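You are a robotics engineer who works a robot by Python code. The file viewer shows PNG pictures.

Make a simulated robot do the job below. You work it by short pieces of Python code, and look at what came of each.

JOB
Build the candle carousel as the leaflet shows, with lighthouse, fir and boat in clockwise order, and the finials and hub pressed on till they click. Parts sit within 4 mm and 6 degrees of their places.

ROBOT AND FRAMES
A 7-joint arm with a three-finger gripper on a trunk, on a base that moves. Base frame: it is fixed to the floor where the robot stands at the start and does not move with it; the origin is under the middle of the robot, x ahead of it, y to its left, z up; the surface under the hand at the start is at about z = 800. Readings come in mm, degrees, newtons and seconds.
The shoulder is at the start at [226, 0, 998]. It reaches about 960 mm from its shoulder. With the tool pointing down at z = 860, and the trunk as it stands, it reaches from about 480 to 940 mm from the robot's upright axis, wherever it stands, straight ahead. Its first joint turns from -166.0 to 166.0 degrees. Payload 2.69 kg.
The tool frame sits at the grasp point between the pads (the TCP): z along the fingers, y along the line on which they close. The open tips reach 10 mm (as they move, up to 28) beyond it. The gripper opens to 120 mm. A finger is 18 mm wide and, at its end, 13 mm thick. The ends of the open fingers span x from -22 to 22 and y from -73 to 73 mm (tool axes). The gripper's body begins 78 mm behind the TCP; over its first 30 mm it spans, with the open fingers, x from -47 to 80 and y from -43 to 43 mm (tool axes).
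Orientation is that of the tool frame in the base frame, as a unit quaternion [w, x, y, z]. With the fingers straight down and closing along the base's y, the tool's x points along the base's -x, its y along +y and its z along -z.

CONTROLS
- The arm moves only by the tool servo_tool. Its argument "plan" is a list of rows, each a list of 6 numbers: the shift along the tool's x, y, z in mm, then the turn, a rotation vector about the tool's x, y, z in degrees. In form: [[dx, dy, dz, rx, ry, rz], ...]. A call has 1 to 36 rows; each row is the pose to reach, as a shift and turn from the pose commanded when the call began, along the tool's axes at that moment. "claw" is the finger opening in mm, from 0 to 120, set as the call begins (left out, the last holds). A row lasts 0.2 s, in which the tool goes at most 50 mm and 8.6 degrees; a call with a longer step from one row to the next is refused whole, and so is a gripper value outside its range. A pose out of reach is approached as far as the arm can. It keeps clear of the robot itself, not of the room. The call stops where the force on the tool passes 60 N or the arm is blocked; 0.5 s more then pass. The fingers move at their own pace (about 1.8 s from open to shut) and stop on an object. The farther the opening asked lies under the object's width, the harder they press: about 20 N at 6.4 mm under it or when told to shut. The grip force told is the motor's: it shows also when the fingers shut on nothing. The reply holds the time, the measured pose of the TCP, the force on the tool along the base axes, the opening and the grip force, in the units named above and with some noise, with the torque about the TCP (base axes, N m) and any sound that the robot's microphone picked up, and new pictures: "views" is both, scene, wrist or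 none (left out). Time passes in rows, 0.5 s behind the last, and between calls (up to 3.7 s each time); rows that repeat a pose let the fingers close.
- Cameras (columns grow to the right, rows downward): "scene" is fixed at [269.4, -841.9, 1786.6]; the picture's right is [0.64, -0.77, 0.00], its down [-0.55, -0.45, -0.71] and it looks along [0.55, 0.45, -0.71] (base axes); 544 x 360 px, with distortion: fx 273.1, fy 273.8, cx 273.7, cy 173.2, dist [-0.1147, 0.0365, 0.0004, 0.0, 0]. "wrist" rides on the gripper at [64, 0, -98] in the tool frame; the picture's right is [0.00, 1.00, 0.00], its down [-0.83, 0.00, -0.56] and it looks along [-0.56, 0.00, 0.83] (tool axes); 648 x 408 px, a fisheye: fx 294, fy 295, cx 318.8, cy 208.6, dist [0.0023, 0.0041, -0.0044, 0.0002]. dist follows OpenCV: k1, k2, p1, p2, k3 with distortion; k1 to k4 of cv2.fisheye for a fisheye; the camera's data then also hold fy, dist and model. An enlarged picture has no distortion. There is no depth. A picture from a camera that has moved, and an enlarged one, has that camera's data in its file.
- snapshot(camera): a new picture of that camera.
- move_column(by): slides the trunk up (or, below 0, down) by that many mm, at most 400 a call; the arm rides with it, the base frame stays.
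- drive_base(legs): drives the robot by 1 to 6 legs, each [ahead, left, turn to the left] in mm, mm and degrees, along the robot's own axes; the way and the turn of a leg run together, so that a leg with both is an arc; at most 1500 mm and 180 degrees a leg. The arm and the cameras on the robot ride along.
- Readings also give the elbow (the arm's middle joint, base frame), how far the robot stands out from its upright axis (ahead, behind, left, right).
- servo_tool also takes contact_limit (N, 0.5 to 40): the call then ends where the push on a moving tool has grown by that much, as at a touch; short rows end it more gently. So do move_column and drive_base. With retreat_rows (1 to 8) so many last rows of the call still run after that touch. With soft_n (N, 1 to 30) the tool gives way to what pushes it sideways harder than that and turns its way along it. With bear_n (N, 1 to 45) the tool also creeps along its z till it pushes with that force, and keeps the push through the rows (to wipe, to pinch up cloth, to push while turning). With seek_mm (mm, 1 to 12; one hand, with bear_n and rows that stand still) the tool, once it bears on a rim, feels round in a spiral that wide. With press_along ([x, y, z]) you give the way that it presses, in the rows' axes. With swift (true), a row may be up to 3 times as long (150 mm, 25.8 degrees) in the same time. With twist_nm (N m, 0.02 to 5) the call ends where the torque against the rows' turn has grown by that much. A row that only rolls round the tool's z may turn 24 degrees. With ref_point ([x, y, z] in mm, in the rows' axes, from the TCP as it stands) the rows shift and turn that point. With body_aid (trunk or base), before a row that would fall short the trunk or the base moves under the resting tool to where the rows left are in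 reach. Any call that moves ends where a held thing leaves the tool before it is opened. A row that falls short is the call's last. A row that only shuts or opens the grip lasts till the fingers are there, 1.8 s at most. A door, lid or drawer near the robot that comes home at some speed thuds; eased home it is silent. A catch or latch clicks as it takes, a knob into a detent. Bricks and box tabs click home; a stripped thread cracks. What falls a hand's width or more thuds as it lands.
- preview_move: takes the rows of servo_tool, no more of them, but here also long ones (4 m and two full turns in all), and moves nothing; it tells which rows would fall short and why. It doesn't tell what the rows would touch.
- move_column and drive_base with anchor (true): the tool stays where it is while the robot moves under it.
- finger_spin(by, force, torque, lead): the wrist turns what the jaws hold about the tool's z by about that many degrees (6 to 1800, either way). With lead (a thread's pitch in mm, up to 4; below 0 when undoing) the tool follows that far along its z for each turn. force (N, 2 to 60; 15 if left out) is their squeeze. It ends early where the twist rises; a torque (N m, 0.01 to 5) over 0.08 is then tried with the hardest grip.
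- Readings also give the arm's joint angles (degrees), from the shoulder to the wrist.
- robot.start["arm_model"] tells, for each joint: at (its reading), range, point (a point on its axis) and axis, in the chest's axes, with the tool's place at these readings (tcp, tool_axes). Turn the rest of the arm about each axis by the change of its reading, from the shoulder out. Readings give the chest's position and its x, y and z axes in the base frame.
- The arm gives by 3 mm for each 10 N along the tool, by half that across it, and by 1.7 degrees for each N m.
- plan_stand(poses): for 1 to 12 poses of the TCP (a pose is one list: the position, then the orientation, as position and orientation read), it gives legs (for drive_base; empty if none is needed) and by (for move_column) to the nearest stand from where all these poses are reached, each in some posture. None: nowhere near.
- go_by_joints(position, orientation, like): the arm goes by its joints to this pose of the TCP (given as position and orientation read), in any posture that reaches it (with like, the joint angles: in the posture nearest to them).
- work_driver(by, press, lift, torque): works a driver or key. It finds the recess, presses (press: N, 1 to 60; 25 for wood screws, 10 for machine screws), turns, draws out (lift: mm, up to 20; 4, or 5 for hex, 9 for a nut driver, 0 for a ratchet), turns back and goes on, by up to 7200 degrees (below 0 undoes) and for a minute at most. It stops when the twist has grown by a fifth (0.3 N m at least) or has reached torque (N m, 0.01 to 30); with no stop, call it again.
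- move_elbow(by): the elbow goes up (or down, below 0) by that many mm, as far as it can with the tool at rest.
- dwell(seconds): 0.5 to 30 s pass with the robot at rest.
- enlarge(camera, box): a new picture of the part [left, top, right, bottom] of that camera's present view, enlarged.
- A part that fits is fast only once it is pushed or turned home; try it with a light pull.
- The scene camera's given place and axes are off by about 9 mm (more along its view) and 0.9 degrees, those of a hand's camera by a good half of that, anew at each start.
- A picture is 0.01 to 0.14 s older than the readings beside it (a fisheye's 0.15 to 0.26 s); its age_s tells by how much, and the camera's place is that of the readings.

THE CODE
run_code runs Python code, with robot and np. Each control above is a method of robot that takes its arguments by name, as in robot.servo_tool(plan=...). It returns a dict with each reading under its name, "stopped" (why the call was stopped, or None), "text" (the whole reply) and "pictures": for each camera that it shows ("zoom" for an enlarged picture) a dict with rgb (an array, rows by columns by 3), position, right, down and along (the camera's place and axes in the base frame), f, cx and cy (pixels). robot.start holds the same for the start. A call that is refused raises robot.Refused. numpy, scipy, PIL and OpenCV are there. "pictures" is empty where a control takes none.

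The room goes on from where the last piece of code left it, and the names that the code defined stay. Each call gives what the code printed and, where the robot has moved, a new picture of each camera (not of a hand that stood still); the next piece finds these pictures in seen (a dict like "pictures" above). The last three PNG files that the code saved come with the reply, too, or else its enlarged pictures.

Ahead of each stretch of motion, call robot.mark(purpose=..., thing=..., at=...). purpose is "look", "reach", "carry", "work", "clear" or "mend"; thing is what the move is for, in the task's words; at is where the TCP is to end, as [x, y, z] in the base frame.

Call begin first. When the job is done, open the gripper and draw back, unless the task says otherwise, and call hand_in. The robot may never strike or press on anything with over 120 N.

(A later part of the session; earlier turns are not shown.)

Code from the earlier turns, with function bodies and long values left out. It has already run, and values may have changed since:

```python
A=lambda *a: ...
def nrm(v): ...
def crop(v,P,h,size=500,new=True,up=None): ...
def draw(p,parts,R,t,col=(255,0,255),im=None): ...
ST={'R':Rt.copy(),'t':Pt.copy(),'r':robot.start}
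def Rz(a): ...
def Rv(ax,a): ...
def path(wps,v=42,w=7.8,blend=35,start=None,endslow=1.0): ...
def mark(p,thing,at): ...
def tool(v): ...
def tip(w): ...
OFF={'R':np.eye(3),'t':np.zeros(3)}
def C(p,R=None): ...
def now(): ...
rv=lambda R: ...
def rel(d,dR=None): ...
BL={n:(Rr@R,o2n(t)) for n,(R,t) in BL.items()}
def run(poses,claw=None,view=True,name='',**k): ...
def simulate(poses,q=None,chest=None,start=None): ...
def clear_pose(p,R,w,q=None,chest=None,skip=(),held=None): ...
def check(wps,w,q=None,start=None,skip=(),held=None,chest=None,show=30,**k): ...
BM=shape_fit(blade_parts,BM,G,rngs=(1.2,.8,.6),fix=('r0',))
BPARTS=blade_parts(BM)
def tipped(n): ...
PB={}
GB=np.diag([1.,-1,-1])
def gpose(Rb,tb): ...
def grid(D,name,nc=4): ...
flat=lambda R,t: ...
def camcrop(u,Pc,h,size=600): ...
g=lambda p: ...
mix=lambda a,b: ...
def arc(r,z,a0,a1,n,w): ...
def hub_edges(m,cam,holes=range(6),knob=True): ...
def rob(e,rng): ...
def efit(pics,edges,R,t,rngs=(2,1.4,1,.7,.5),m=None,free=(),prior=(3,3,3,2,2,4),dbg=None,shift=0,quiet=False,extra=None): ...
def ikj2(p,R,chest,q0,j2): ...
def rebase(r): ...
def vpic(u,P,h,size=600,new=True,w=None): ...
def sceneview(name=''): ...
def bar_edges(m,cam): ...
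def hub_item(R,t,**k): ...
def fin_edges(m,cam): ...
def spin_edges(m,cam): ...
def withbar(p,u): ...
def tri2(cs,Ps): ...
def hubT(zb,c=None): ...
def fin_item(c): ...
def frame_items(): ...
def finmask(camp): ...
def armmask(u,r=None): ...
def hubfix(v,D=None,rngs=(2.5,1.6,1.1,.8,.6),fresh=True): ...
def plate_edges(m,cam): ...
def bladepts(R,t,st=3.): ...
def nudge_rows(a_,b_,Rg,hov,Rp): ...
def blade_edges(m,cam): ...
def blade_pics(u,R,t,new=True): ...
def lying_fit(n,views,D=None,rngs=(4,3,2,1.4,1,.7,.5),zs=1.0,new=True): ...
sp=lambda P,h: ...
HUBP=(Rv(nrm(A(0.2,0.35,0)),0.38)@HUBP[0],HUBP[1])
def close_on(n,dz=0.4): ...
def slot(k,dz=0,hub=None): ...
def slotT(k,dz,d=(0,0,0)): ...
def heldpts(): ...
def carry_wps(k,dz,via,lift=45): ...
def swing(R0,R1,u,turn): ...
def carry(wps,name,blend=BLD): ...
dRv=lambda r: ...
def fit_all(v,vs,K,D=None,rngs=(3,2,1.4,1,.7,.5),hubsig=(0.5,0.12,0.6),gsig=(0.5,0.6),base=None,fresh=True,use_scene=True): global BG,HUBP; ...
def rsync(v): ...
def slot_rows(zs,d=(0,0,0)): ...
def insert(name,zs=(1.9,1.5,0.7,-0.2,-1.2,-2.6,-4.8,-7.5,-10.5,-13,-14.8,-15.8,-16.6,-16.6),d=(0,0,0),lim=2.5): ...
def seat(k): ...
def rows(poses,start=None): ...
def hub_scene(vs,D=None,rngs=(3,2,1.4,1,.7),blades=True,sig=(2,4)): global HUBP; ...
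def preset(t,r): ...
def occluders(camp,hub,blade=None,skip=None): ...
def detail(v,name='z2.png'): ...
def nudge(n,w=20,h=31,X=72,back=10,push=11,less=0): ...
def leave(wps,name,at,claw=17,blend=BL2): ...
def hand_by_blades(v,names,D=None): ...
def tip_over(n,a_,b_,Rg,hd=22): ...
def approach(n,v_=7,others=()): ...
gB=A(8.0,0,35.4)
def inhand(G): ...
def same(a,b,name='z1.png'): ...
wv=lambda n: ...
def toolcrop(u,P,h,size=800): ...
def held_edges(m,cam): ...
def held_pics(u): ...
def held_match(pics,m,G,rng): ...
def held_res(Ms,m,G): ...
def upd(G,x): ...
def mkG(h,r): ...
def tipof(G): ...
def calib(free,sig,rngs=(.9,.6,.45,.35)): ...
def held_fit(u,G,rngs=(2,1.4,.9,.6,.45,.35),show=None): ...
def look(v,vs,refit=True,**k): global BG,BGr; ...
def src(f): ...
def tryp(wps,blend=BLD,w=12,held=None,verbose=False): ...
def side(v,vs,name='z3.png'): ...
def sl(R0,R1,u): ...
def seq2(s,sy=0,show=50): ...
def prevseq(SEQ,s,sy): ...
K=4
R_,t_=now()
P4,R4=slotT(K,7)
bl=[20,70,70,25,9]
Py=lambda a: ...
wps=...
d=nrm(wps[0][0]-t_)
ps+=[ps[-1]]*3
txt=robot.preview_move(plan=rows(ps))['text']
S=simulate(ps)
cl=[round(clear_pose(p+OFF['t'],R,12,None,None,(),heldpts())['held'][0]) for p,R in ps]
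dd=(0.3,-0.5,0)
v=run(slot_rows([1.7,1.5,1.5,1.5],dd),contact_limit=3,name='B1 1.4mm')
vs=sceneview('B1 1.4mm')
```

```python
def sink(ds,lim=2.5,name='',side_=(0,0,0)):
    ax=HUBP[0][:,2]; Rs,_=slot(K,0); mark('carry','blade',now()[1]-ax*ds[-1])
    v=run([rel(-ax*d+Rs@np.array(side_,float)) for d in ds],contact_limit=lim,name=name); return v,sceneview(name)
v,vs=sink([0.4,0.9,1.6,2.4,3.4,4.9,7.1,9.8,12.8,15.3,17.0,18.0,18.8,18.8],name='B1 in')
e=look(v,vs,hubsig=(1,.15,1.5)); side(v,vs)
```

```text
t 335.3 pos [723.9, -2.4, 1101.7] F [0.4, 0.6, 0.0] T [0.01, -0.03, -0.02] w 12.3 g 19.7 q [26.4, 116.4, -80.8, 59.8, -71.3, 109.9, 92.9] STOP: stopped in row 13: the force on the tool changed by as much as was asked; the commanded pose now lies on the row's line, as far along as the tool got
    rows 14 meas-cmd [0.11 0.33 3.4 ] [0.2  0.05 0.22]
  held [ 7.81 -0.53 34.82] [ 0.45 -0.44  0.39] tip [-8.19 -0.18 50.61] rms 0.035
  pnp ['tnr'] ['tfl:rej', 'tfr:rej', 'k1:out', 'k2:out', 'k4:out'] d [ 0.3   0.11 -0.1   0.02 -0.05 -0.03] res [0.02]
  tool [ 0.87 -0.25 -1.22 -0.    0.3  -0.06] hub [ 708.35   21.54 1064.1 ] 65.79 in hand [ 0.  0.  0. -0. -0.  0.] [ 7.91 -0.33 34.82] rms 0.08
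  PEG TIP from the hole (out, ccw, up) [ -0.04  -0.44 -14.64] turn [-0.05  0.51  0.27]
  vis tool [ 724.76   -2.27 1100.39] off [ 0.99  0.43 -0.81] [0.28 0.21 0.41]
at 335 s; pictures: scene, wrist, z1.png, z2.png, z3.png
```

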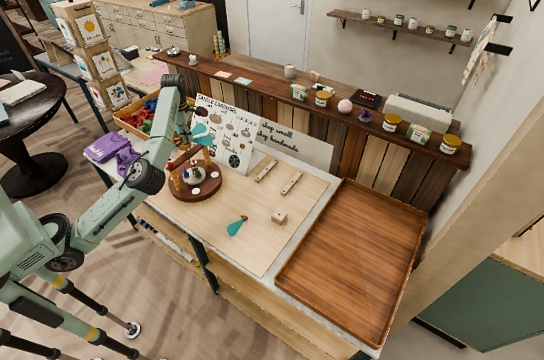

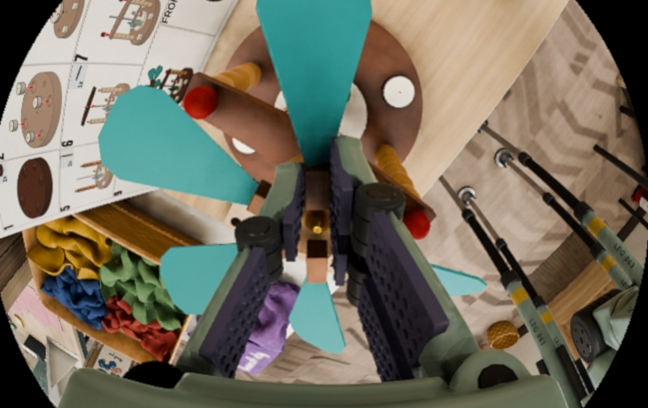

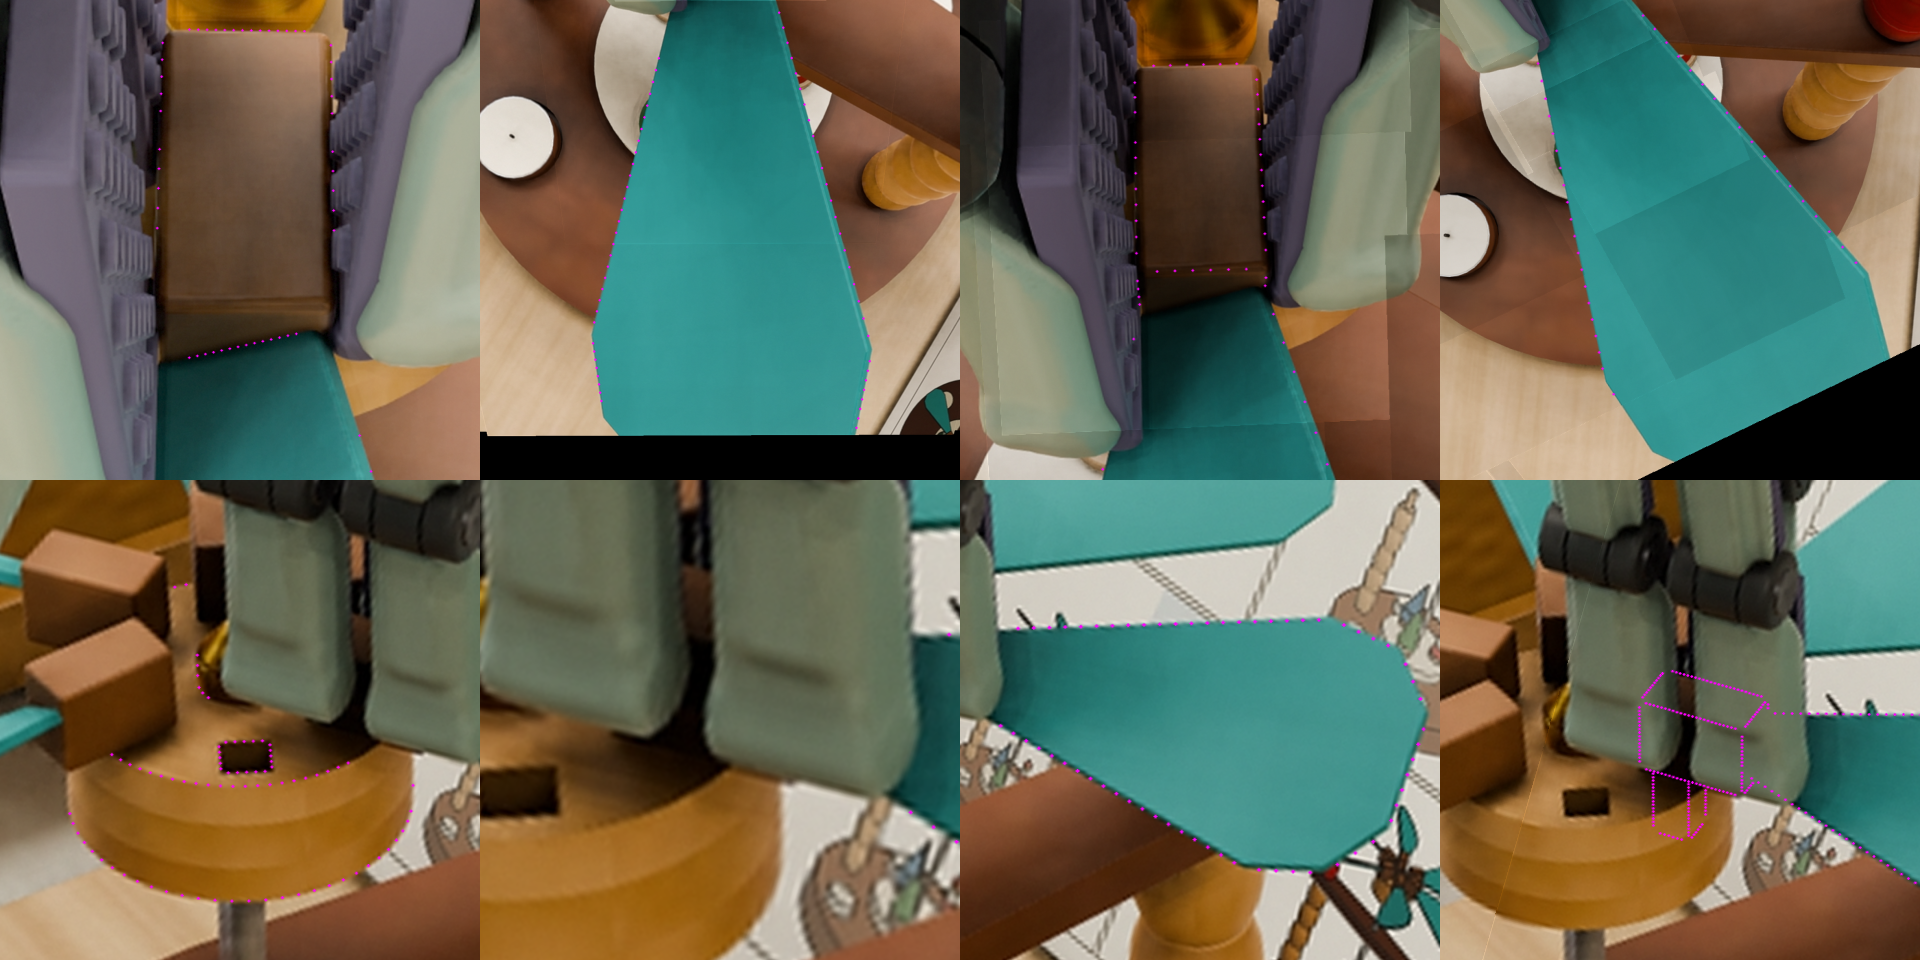

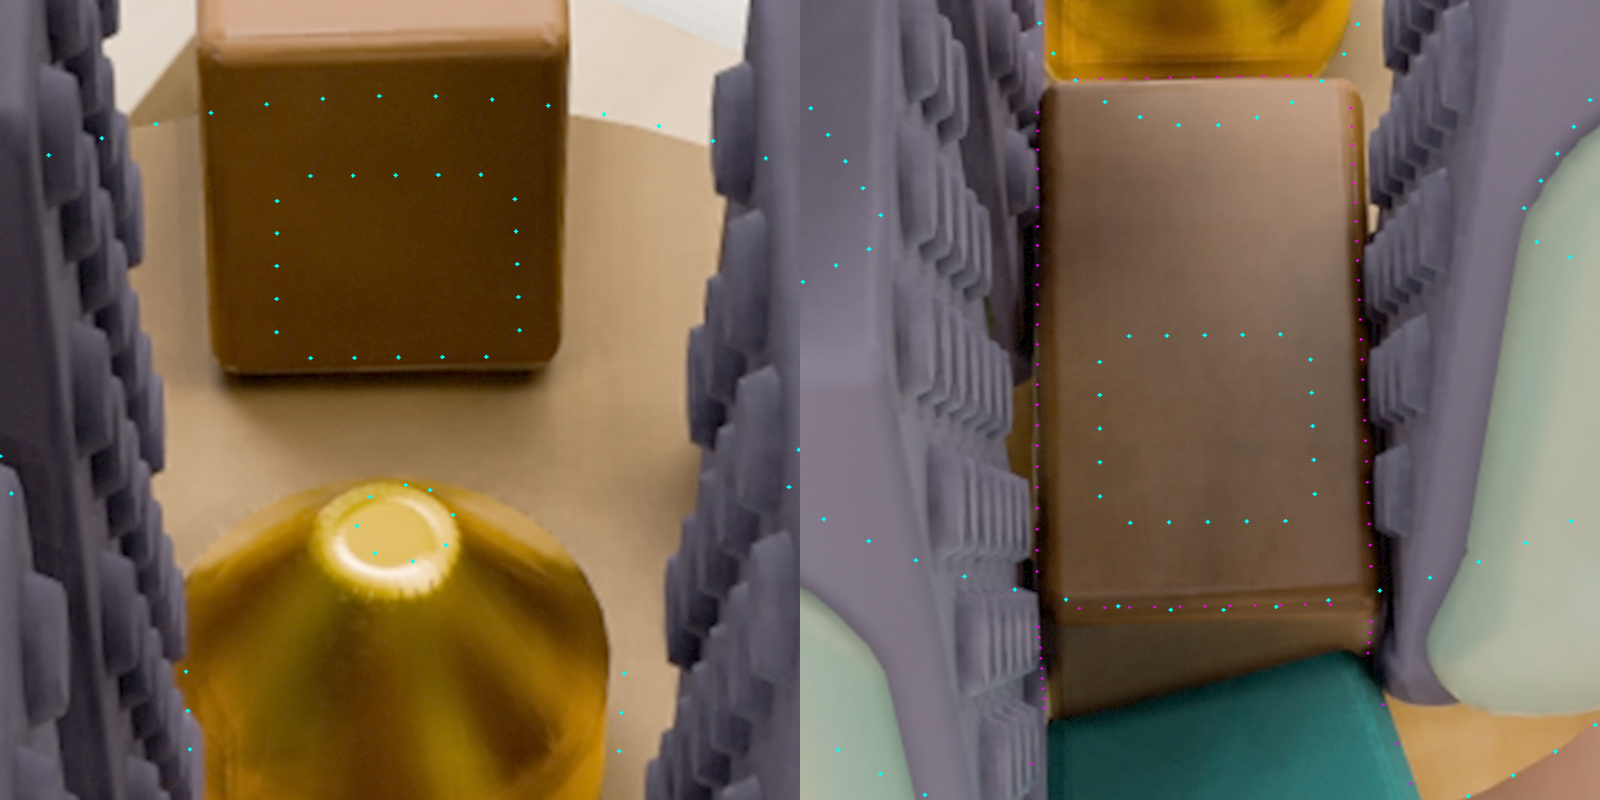

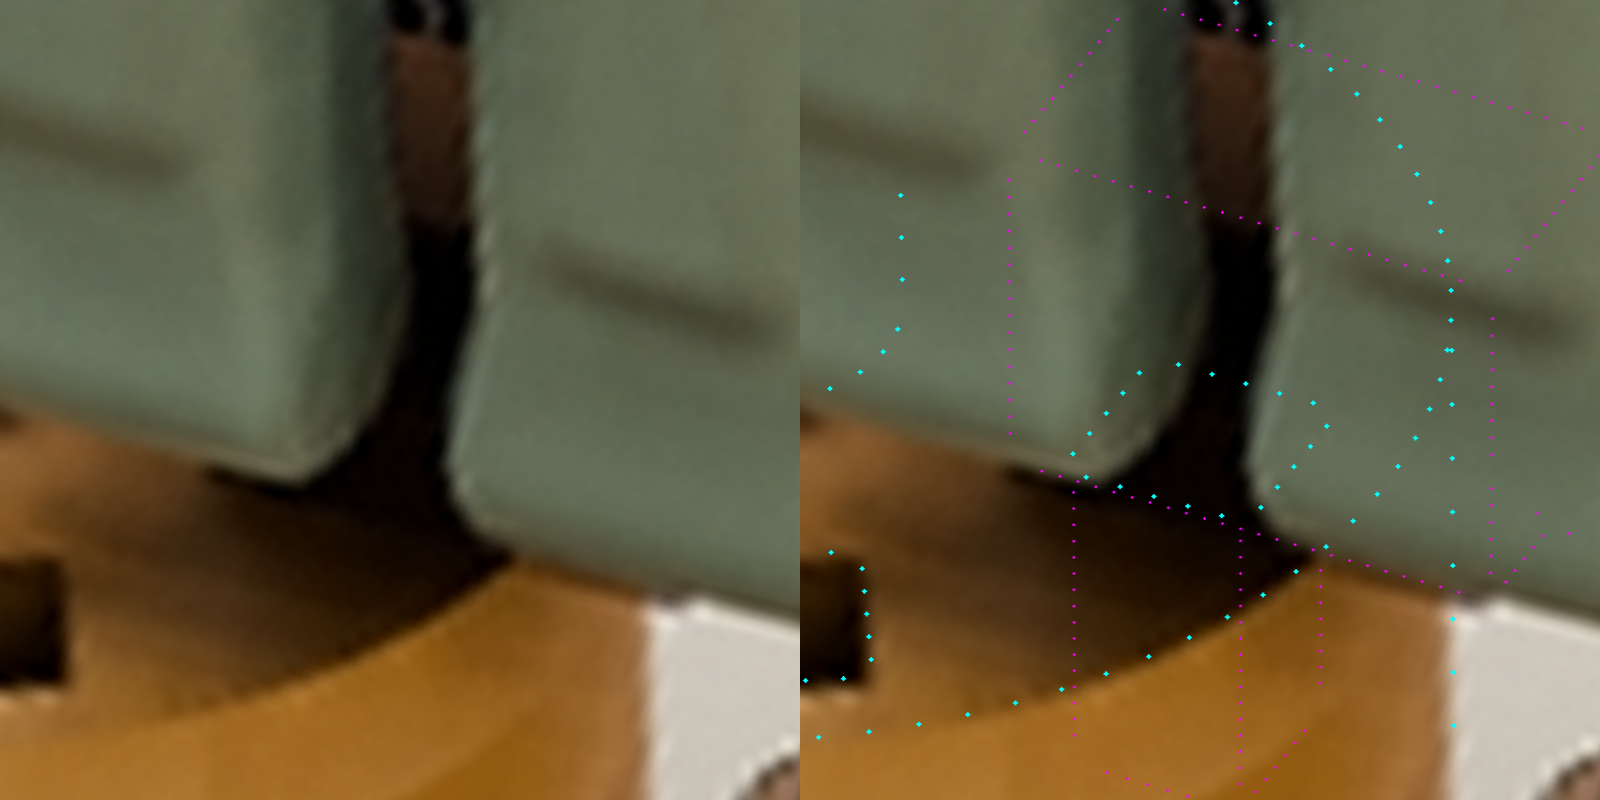

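```python
seat(K)
R,t=BL['A1']; D=[]
Rf,tf=efit(blade_pics(vs,R,t),blade_edges,R,t,rngs=(3,2,1.4,1,.7,.5),prior=(3,3,.3,3,3,3),dbg=D); print(tf-t,rv(Rf@R.T)); grid(D,'z1.png')
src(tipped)
R_,t_=now()
a_,b_,Rg,f_=nudge('A1',less=14,h=28,w=17,back=8); print(a_,b_,f_,Rg[:,2])
Rn0=Rz(-177)@GB
for via,u in ((A(690,-215,1105),.55),(A(700,-240,1090),.6)):
    wps=[(t_+A(0,0,30),R_),(via,swing(R_,Rz(-177)@GB,u,-123)),(a_+A(8,-4,75),sl(Rn0,Rg,.75)),(a_,Rg)]
    bl=[12,110,35]
    check(wps,17,blend=bl,show=50)
    ps=[rel([0,0,5])]+path([C(*w) for w in wps],blend=bl,endslow=2); ps+=[ps[-1]]
    print(len(ps),robot.preview_move(plan=rows(ps))['text'])
for (p,R),(q,e) in zip(ps,simulate(ps)):
    print(p.round(),q.round(),round(e,1),{k:(round(d),n) for k,(d,n) in clear_pose(p+OFF['t'],R,17,q,np.array(ST['r']['chest position']),(),None).items() if d<55})
```

```text
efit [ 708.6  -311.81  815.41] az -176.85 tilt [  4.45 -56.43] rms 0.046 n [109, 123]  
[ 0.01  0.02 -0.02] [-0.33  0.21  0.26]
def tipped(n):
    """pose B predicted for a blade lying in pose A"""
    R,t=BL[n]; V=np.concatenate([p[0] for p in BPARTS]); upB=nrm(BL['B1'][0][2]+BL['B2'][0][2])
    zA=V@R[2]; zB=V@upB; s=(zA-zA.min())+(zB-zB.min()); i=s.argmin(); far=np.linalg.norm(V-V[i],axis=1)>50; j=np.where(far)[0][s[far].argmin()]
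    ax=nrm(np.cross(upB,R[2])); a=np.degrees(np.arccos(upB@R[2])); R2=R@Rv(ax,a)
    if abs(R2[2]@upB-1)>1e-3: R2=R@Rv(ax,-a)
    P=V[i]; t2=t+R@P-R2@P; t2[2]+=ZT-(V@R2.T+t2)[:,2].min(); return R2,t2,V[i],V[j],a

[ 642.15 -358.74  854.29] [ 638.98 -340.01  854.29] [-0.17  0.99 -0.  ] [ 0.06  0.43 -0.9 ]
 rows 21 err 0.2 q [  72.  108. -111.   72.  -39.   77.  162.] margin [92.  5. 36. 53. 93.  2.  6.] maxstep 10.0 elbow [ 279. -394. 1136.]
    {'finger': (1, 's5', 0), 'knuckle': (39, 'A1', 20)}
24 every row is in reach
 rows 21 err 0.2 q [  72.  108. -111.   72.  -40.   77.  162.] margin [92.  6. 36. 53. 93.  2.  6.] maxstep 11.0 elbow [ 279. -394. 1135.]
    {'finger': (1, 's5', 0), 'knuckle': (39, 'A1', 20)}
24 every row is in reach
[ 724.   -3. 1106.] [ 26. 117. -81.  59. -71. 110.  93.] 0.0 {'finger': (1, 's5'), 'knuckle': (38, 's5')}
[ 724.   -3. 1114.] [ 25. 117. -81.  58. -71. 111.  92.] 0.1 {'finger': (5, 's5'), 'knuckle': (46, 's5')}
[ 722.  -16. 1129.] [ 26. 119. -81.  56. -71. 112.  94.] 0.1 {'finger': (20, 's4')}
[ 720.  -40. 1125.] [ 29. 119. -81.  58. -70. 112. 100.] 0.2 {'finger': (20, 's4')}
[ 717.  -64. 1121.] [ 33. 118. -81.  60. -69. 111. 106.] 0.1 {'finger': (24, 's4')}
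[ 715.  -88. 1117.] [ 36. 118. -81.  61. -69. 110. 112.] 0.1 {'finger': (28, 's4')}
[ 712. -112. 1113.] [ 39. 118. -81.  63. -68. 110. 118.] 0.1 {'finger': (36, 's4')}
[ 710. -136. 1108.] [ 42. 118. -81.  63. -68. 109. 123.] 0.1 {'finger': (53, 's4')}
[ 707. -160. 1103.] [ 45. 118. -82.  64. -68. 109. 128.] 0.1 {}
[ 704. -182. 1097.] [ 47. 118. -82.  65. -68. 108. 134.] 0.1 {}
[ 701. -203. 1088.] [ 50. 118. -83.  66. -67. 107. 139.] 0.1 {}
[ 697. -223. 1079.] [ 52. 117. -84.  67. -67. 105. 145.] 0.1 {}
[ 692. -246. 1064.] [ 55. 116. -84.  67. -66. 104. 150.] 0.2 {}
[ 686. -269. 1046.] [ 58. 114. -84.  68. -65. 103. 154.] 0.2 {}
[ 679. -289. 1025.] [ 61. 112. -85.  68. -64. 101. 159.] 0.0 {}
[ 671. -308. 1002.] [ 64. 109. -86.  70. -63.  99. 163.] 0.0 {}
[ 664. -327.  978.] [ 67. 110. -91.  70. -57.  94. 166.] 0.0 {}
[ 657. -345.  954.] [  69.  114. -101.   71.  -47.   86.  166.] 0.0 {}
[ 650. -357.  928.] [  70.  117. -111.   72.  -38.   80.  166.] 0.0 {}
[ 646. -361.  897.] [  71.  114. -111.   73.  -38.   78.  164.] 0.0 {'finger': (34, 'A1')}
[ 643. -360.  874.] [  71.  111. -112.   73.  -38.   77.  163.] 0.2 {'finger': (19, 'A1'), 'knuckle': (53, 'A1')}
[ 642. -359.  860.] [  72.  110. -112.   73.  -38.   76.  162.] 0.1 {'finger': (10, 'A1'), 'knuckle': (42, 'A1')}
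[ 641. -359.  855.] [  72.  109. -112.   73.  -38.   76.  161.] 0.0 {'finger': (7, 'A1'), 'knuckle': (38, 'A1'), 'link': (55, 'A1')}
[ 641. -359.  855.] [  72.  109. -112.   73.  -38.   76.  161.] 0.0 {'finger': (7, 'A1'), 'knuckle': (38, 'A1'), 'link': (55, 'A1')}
at 335 s; pictures: scene, wrist, z1.png
```

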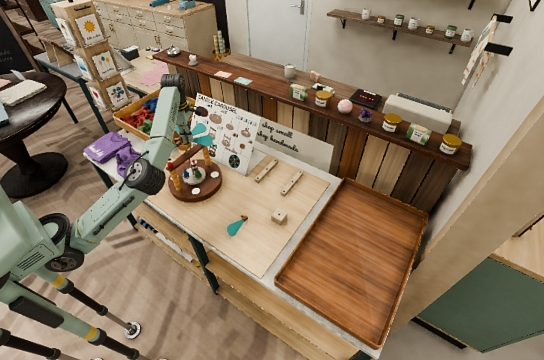

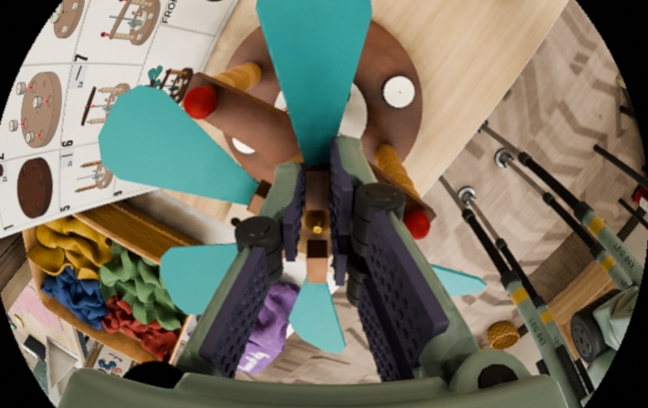

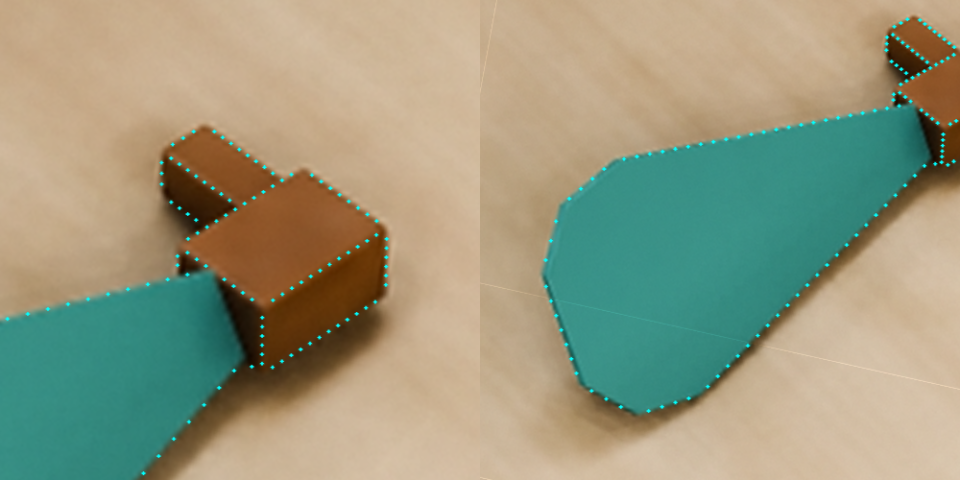

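```python
wps=[(t_+A(0,0,32),R_),(A(695,-225,1100),swing(R_,Rz(-170)@GB,.6,-116)),(a_+A(8,-6,75),sl(Rz(-160)@GB,Rg,.75)),(a_,Rg)]
check(wps,17,blend=bl,show=50)
v,vs=leave(wps,'A1 pre',a_,claw=17,blend=bl)
D=[]; hand_by_blades(v,['A1'],D); print(now()[1]-a_)
R,t=BL['A1']; grid(D+[draw(crop(vs,t+R@A(48,0,3),72,800),BPARTS,R,t)],'z2.png')
D=[]; hub_scene(vs,D); grid(D,'z1.png')
```

```text
rows 20 err 0.2 q [  73.  103. -103.   72.  -48.   81.  166.] margin [91.  5. 44. 53. 93.  2.  6.] maxstep 11.0 elbow [ 273. -405. 1107.]
    {'finger': (1, 's5', 0), 'knuckle': (39, 'A1', 19)}
t 335.9 pos [723.9, -2.4, 1101.7] F [-0.23, -0.15, 0.37] T [-0.03, 0.0, -0.01] w 17.8 g 0.1 q [26.4, 116.4, -80.8, 59.9, -71.3, 109.9, 92.9] STOP: None
    rows 1 meas-cmd [0.13 0.3  0.51] [0.2  0.05 0.22]
t 340.7 pos [641.5, -356.6, 854.7] F [0.3, 0.2, 0.1] T [-0.03, 0.04, 0.02] w 17.8 g 0.1 q [74.6, 94.2, -91.0, 72.8, -60.2, 87.5, 171.2] STOP: None
    rows 23 meas-cmd [ 0.34  2.57 -0.39] [0.29 0.26 0.35]
  joint: shift [0.85 1.09 0.71] [ 0.03 -0.01 -0.01] rms 0.057
  vis tool [ 642.9  -356.33  854.96] off [ 1.75  2.85 -0.13] [0.34 0.19 0.55]
[0.76 2.42 0.67]
  efit [ 710.51   21.42 1064.1 ] az 66.09 tilt [0.24 0.52] rms 0.041 n [108]  
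  blade 2 off [ 0.22 -0.14  0.71] turn [-0.55  3.07 -0.46]
  blade 1 off [0.13 0.08 1.15] turn [-0.95  2.49  0.25]
  blade 0 off [-0.04 -0.02  0.78] turn [-0.64  2.24  0.05]
  blade 5 off [ 0.11 -0.06  1.13] turn [-0.86  2.33 -0.36]
  blade 4 off [0.16 0.07 0.8 ] turn [0.31 3.47 0.62]
at 341 s; pictures: scene, wrist, z2.png, z1.png
```

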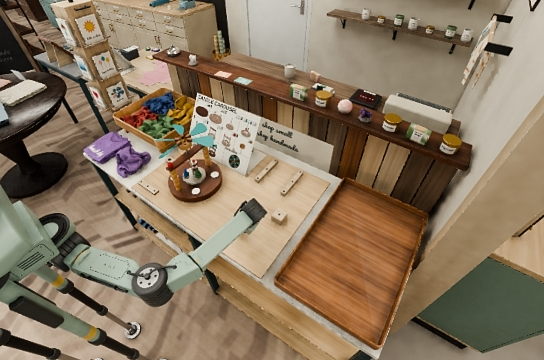

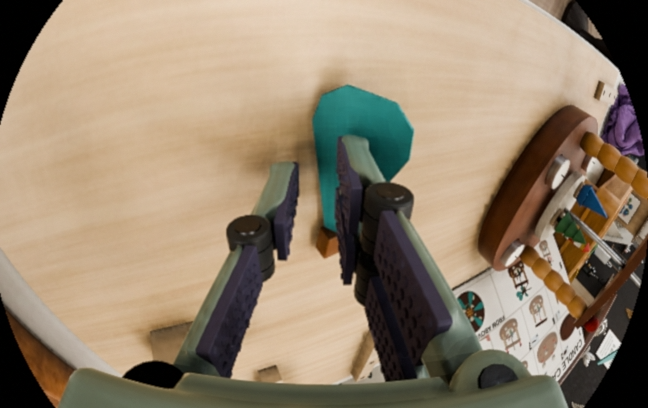

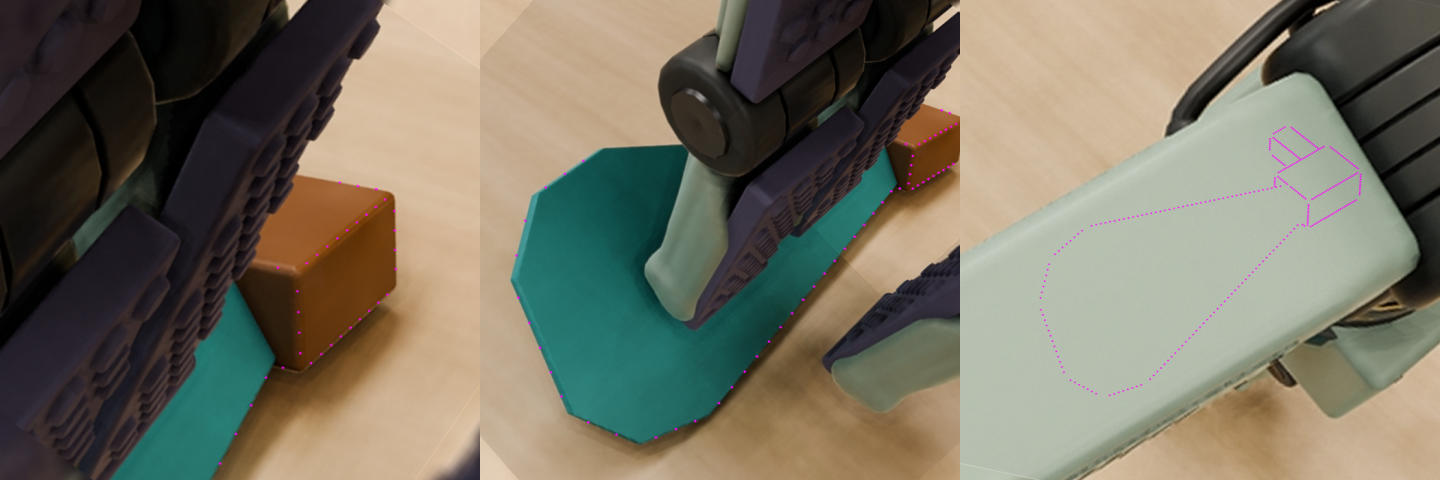

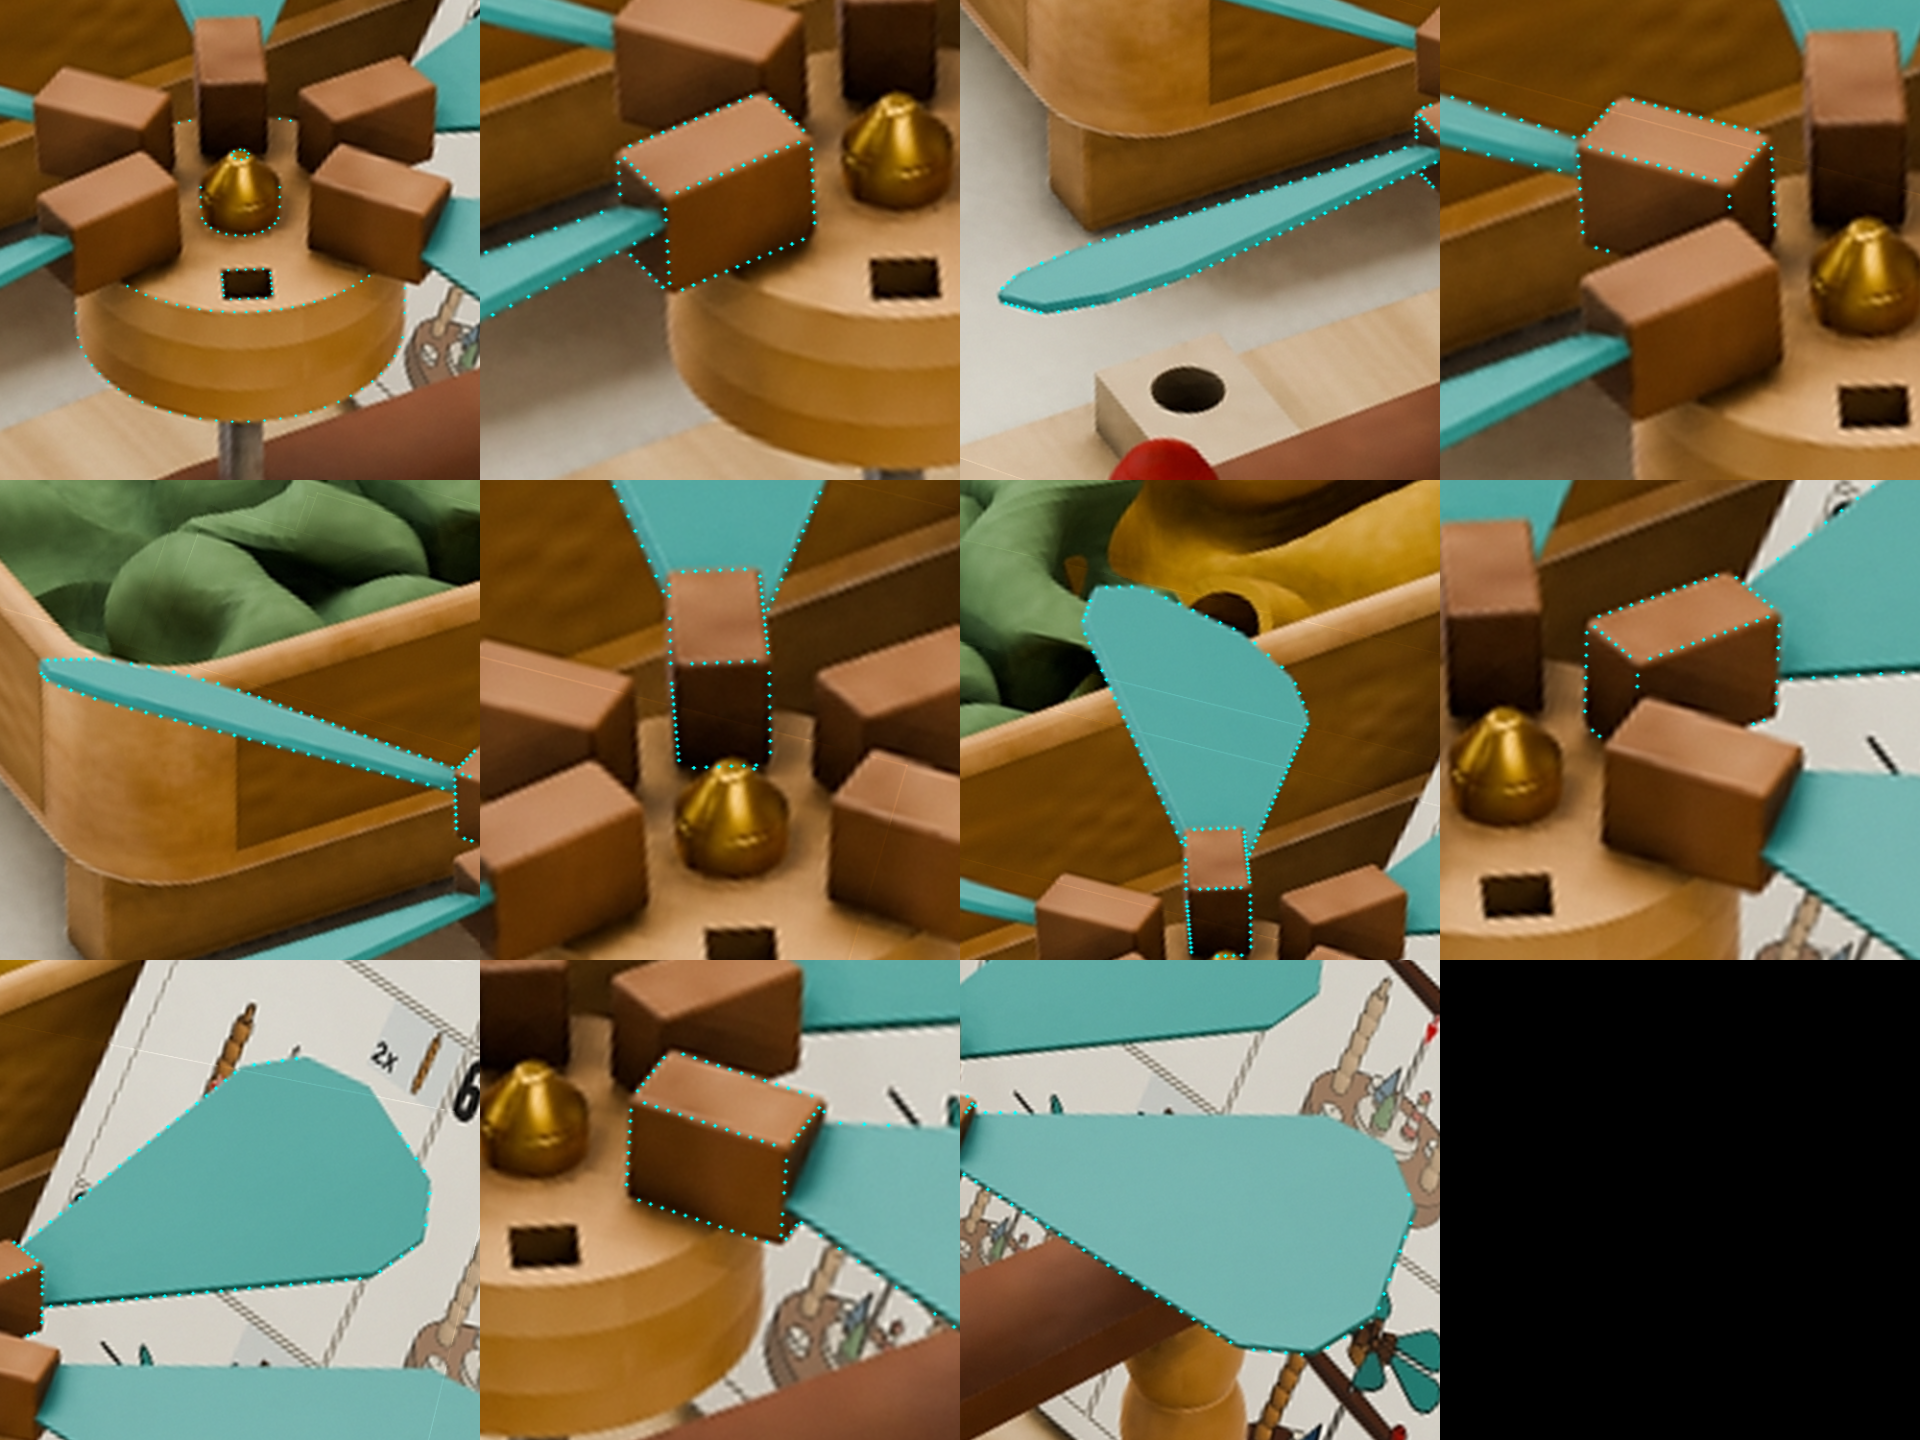

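```python
a2=now()[1]+ (a_-now()[1])*0.0
a_n=a_+f_*max(0,(now()[1]-a_)@f_)
v,vs=tip_over('A1',a_n,b_,Rg)
D=[]; lying_fit('A1',[v],D,zs=0.3); R,t=PB['A1']; Rt,tt=tool(v); print('hand in blade frame',(tt-t)@R,rv(R.T@Rt@GB.T)); grid(D,'z1.png')
```

```text
t 343.1 pos [691.3, -341.4, 868.3] F [0.0, 0.0, 0.0] T [-0.01, 0.0, -0.01] w 17.8 g 0.0 q [65.2, 92.0, -91.3, 54.3, -48.3, 91.6, 163.5] STOP: None
    rows 11 meas-cmd [1.19 2.13 1.18] [0.   0.32 0.36]
  vis tool [ 690.57 -341.68  868.53] off [0.46 1.85 1.41] [0.02 0.23 0.59]
  efit [ 703.55 -301.2   824.62] az -174.62 tilt [ -4.16 -36.09] rms 0.089 n [55, 70]  
   up [-0.17 -0.61  0.77] height err 0.44
hand in blade frame [ 9.13  2.07 60.39] [ 0.22  0.95 -1.68]
at 343 s; pictures: scene, wrist, z2.png, z1.png
```

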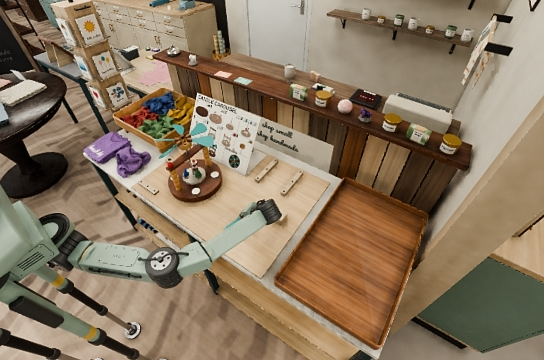

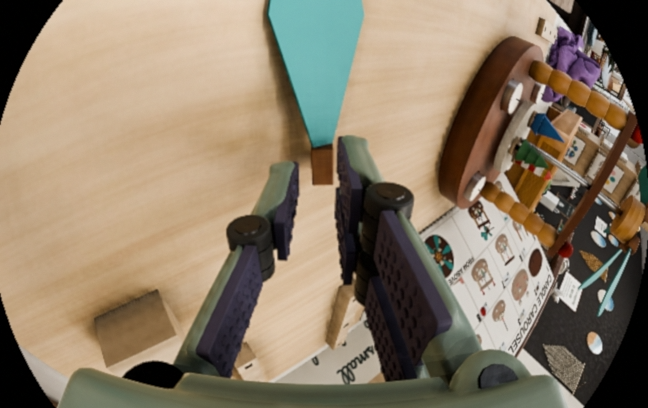

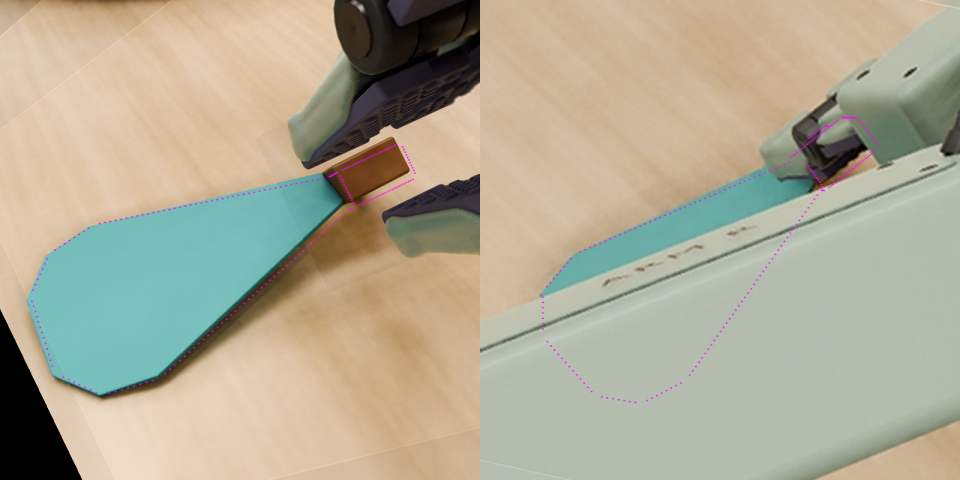

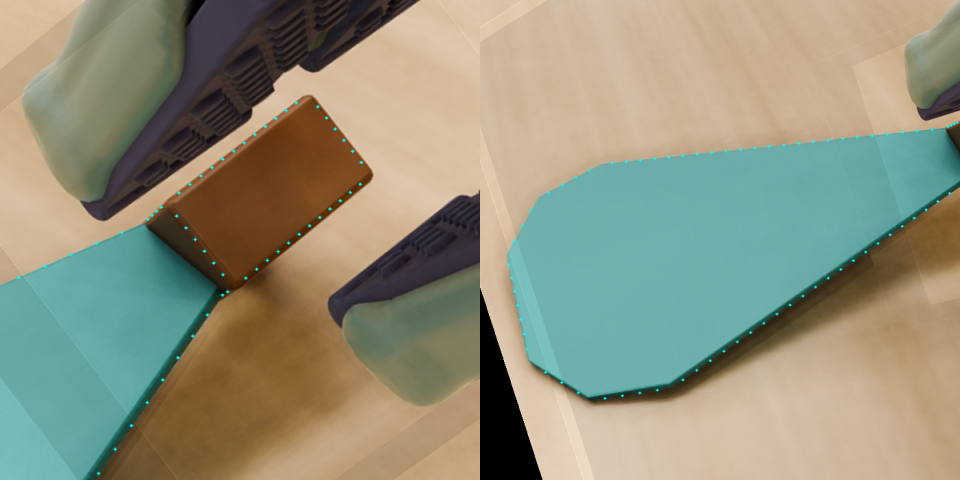

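```python
D=[]; lying_fit('A1',[v],D,zs=3,rngs=(2,1.4,1,.7,.5)); R,t=PB['A1']; Rt,tt=tool(v); print('hand in blade frame',(tt-t)@R,rv(R.T@Rt@GB.T))
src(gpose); print(gB,tip(12),tip(17),tip(0),BM)
gB=A(8.0,0,37.4)
pp,Rp=gpose(*PB['A1']); print(robot.preview_move(plan=rows([C(pp,Rp)]))['text'])
v=approach('A1')
D=[]; R,t=lying_fit('A1',[v],D,rngs=(2,1.4,1,.7,.5),zs=3.0); Rt,tt=tool(v); print('hand in blade frame',(tt-t)@R,rv(R.T@Rt@GB.T)); grid(D,'z2.png')
```

```text
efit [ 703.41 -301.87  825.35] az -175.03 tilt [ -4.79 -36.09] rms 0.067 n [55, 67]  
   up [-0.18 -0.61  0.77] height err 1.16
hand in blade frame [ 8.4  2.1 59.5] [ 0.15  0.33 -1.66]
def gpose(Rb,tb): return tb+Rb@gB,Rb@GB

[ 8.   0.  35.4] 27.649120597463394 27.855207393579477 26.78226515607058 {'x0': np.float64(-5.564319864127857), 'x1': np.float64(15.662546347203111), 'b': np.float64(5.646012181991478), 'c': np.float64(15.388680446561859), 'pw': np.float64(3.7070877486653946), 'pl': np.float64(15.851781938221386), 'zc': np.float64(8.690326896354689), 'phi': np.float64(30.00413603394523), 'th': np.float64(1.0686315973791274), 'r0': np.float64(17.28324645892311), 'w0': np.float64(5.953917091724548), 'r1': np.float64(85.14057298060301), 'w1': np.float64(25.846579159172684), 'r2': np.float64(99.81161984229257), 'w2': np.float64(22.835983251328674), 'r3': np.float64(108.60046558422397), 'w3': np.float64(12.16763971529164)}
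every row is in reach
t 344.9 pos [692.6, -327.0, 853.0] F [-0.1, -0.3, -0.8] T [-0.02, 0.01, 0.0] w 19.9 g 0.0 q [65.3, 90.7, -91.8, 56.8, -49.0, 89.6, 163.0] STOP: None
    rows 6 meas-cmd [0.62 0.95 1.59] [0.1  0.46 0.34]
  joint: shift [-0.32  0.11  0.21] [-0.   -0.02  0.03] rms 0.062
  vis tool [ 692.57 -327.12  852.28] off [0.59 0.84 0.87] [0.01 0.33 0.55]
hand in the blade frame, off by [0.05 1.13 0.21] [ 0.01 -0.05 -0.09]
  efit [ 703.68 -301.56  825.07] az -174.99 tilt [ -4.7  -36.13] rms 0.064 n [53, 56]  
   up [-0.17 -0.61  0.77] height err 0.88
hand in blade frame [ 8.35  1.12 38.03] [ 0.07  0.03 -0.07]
at 345 s; pictures: scene, wrist, z1.png, z2.png
```

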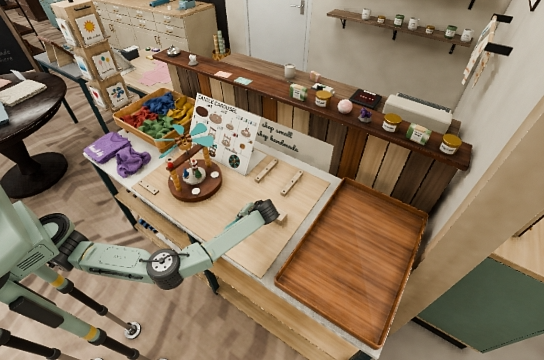

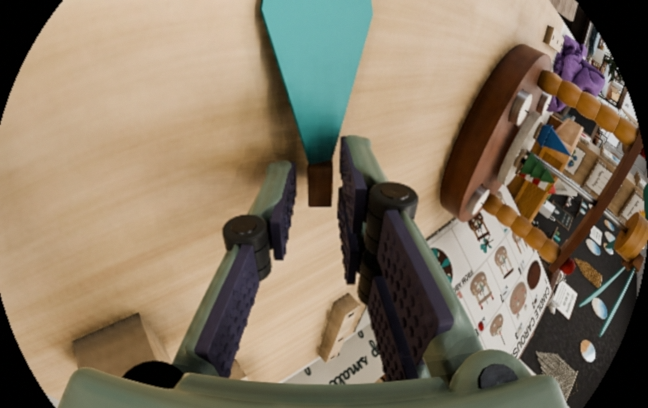

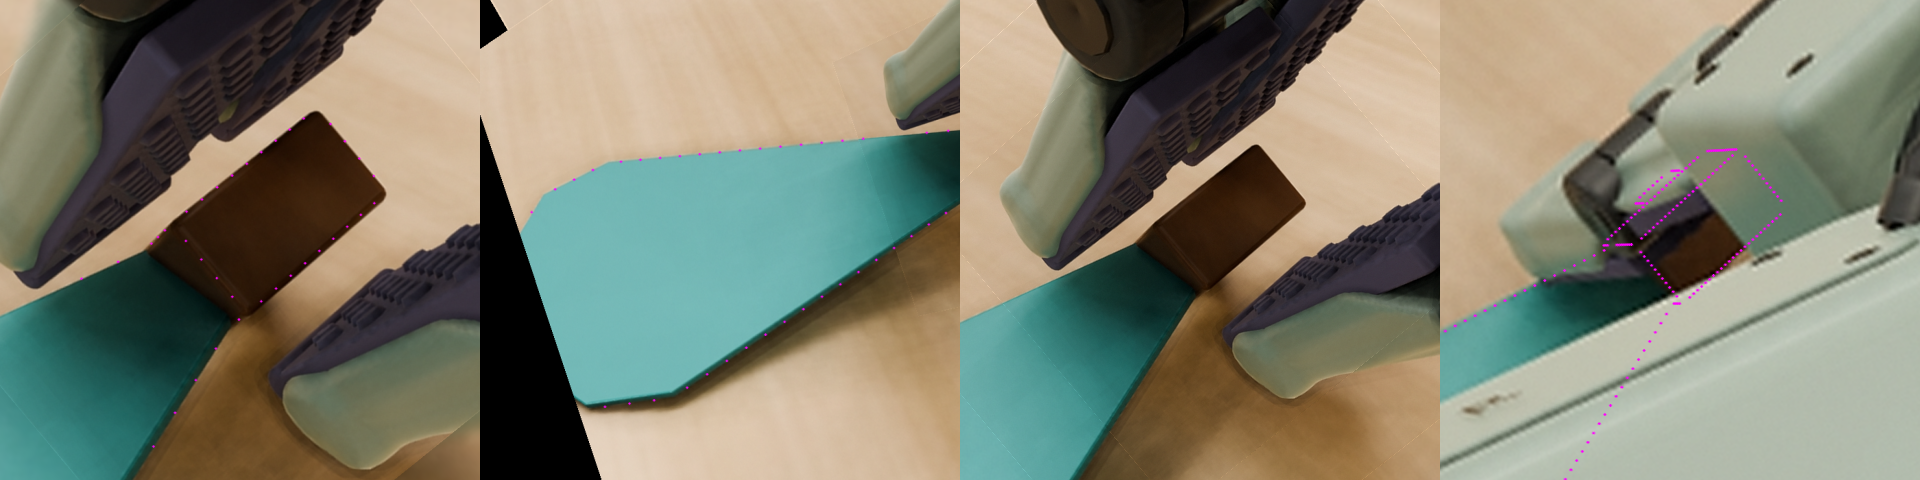

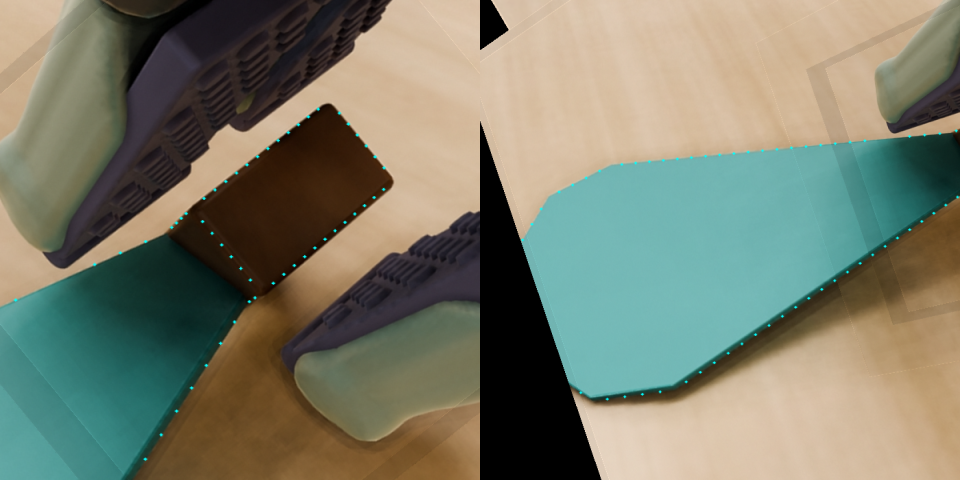

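```python
v,vs,BG=close_on('A1',-0.3); print(BG)
```

```text
t 345.9 pos [694.0, -324.5, 852.4] F [0.31, 0.29, 0.09] T [-0.01, -0.01, 0.02] w 11.9 g 20.1 q [65.5, 90.7, -91.7, 57.4, -48.9, 89.2, 163.1] STOP: None
    rows 5 meas-cmd [1.8  1.98 0.96] [0.21 0.01 0.23]
  vis tool [ 693.42 -324.28  853.13] off [1.22 2.2  1.69] [ 0.13 -0.03  0.44]
  efit [ 704.63 -300.27  825.38] az -175.04 tilt [ -4.92 -35.97] rms 0.04 n [22, 53]  
   up [-0.18 -0.61  0.77] height err 1.2
hand in the blade frame [ 8.1 -0.3 37.5] [-0.28  0.18  0.04]
(array([[ 1.,  0., -0.],
       [ 0., -1.,  0.],
       [-0., -0., -1.]]), array([-7.98, -0.48, 37.52]))
at 346 s; pictures: scene, wrist, z1.png
```

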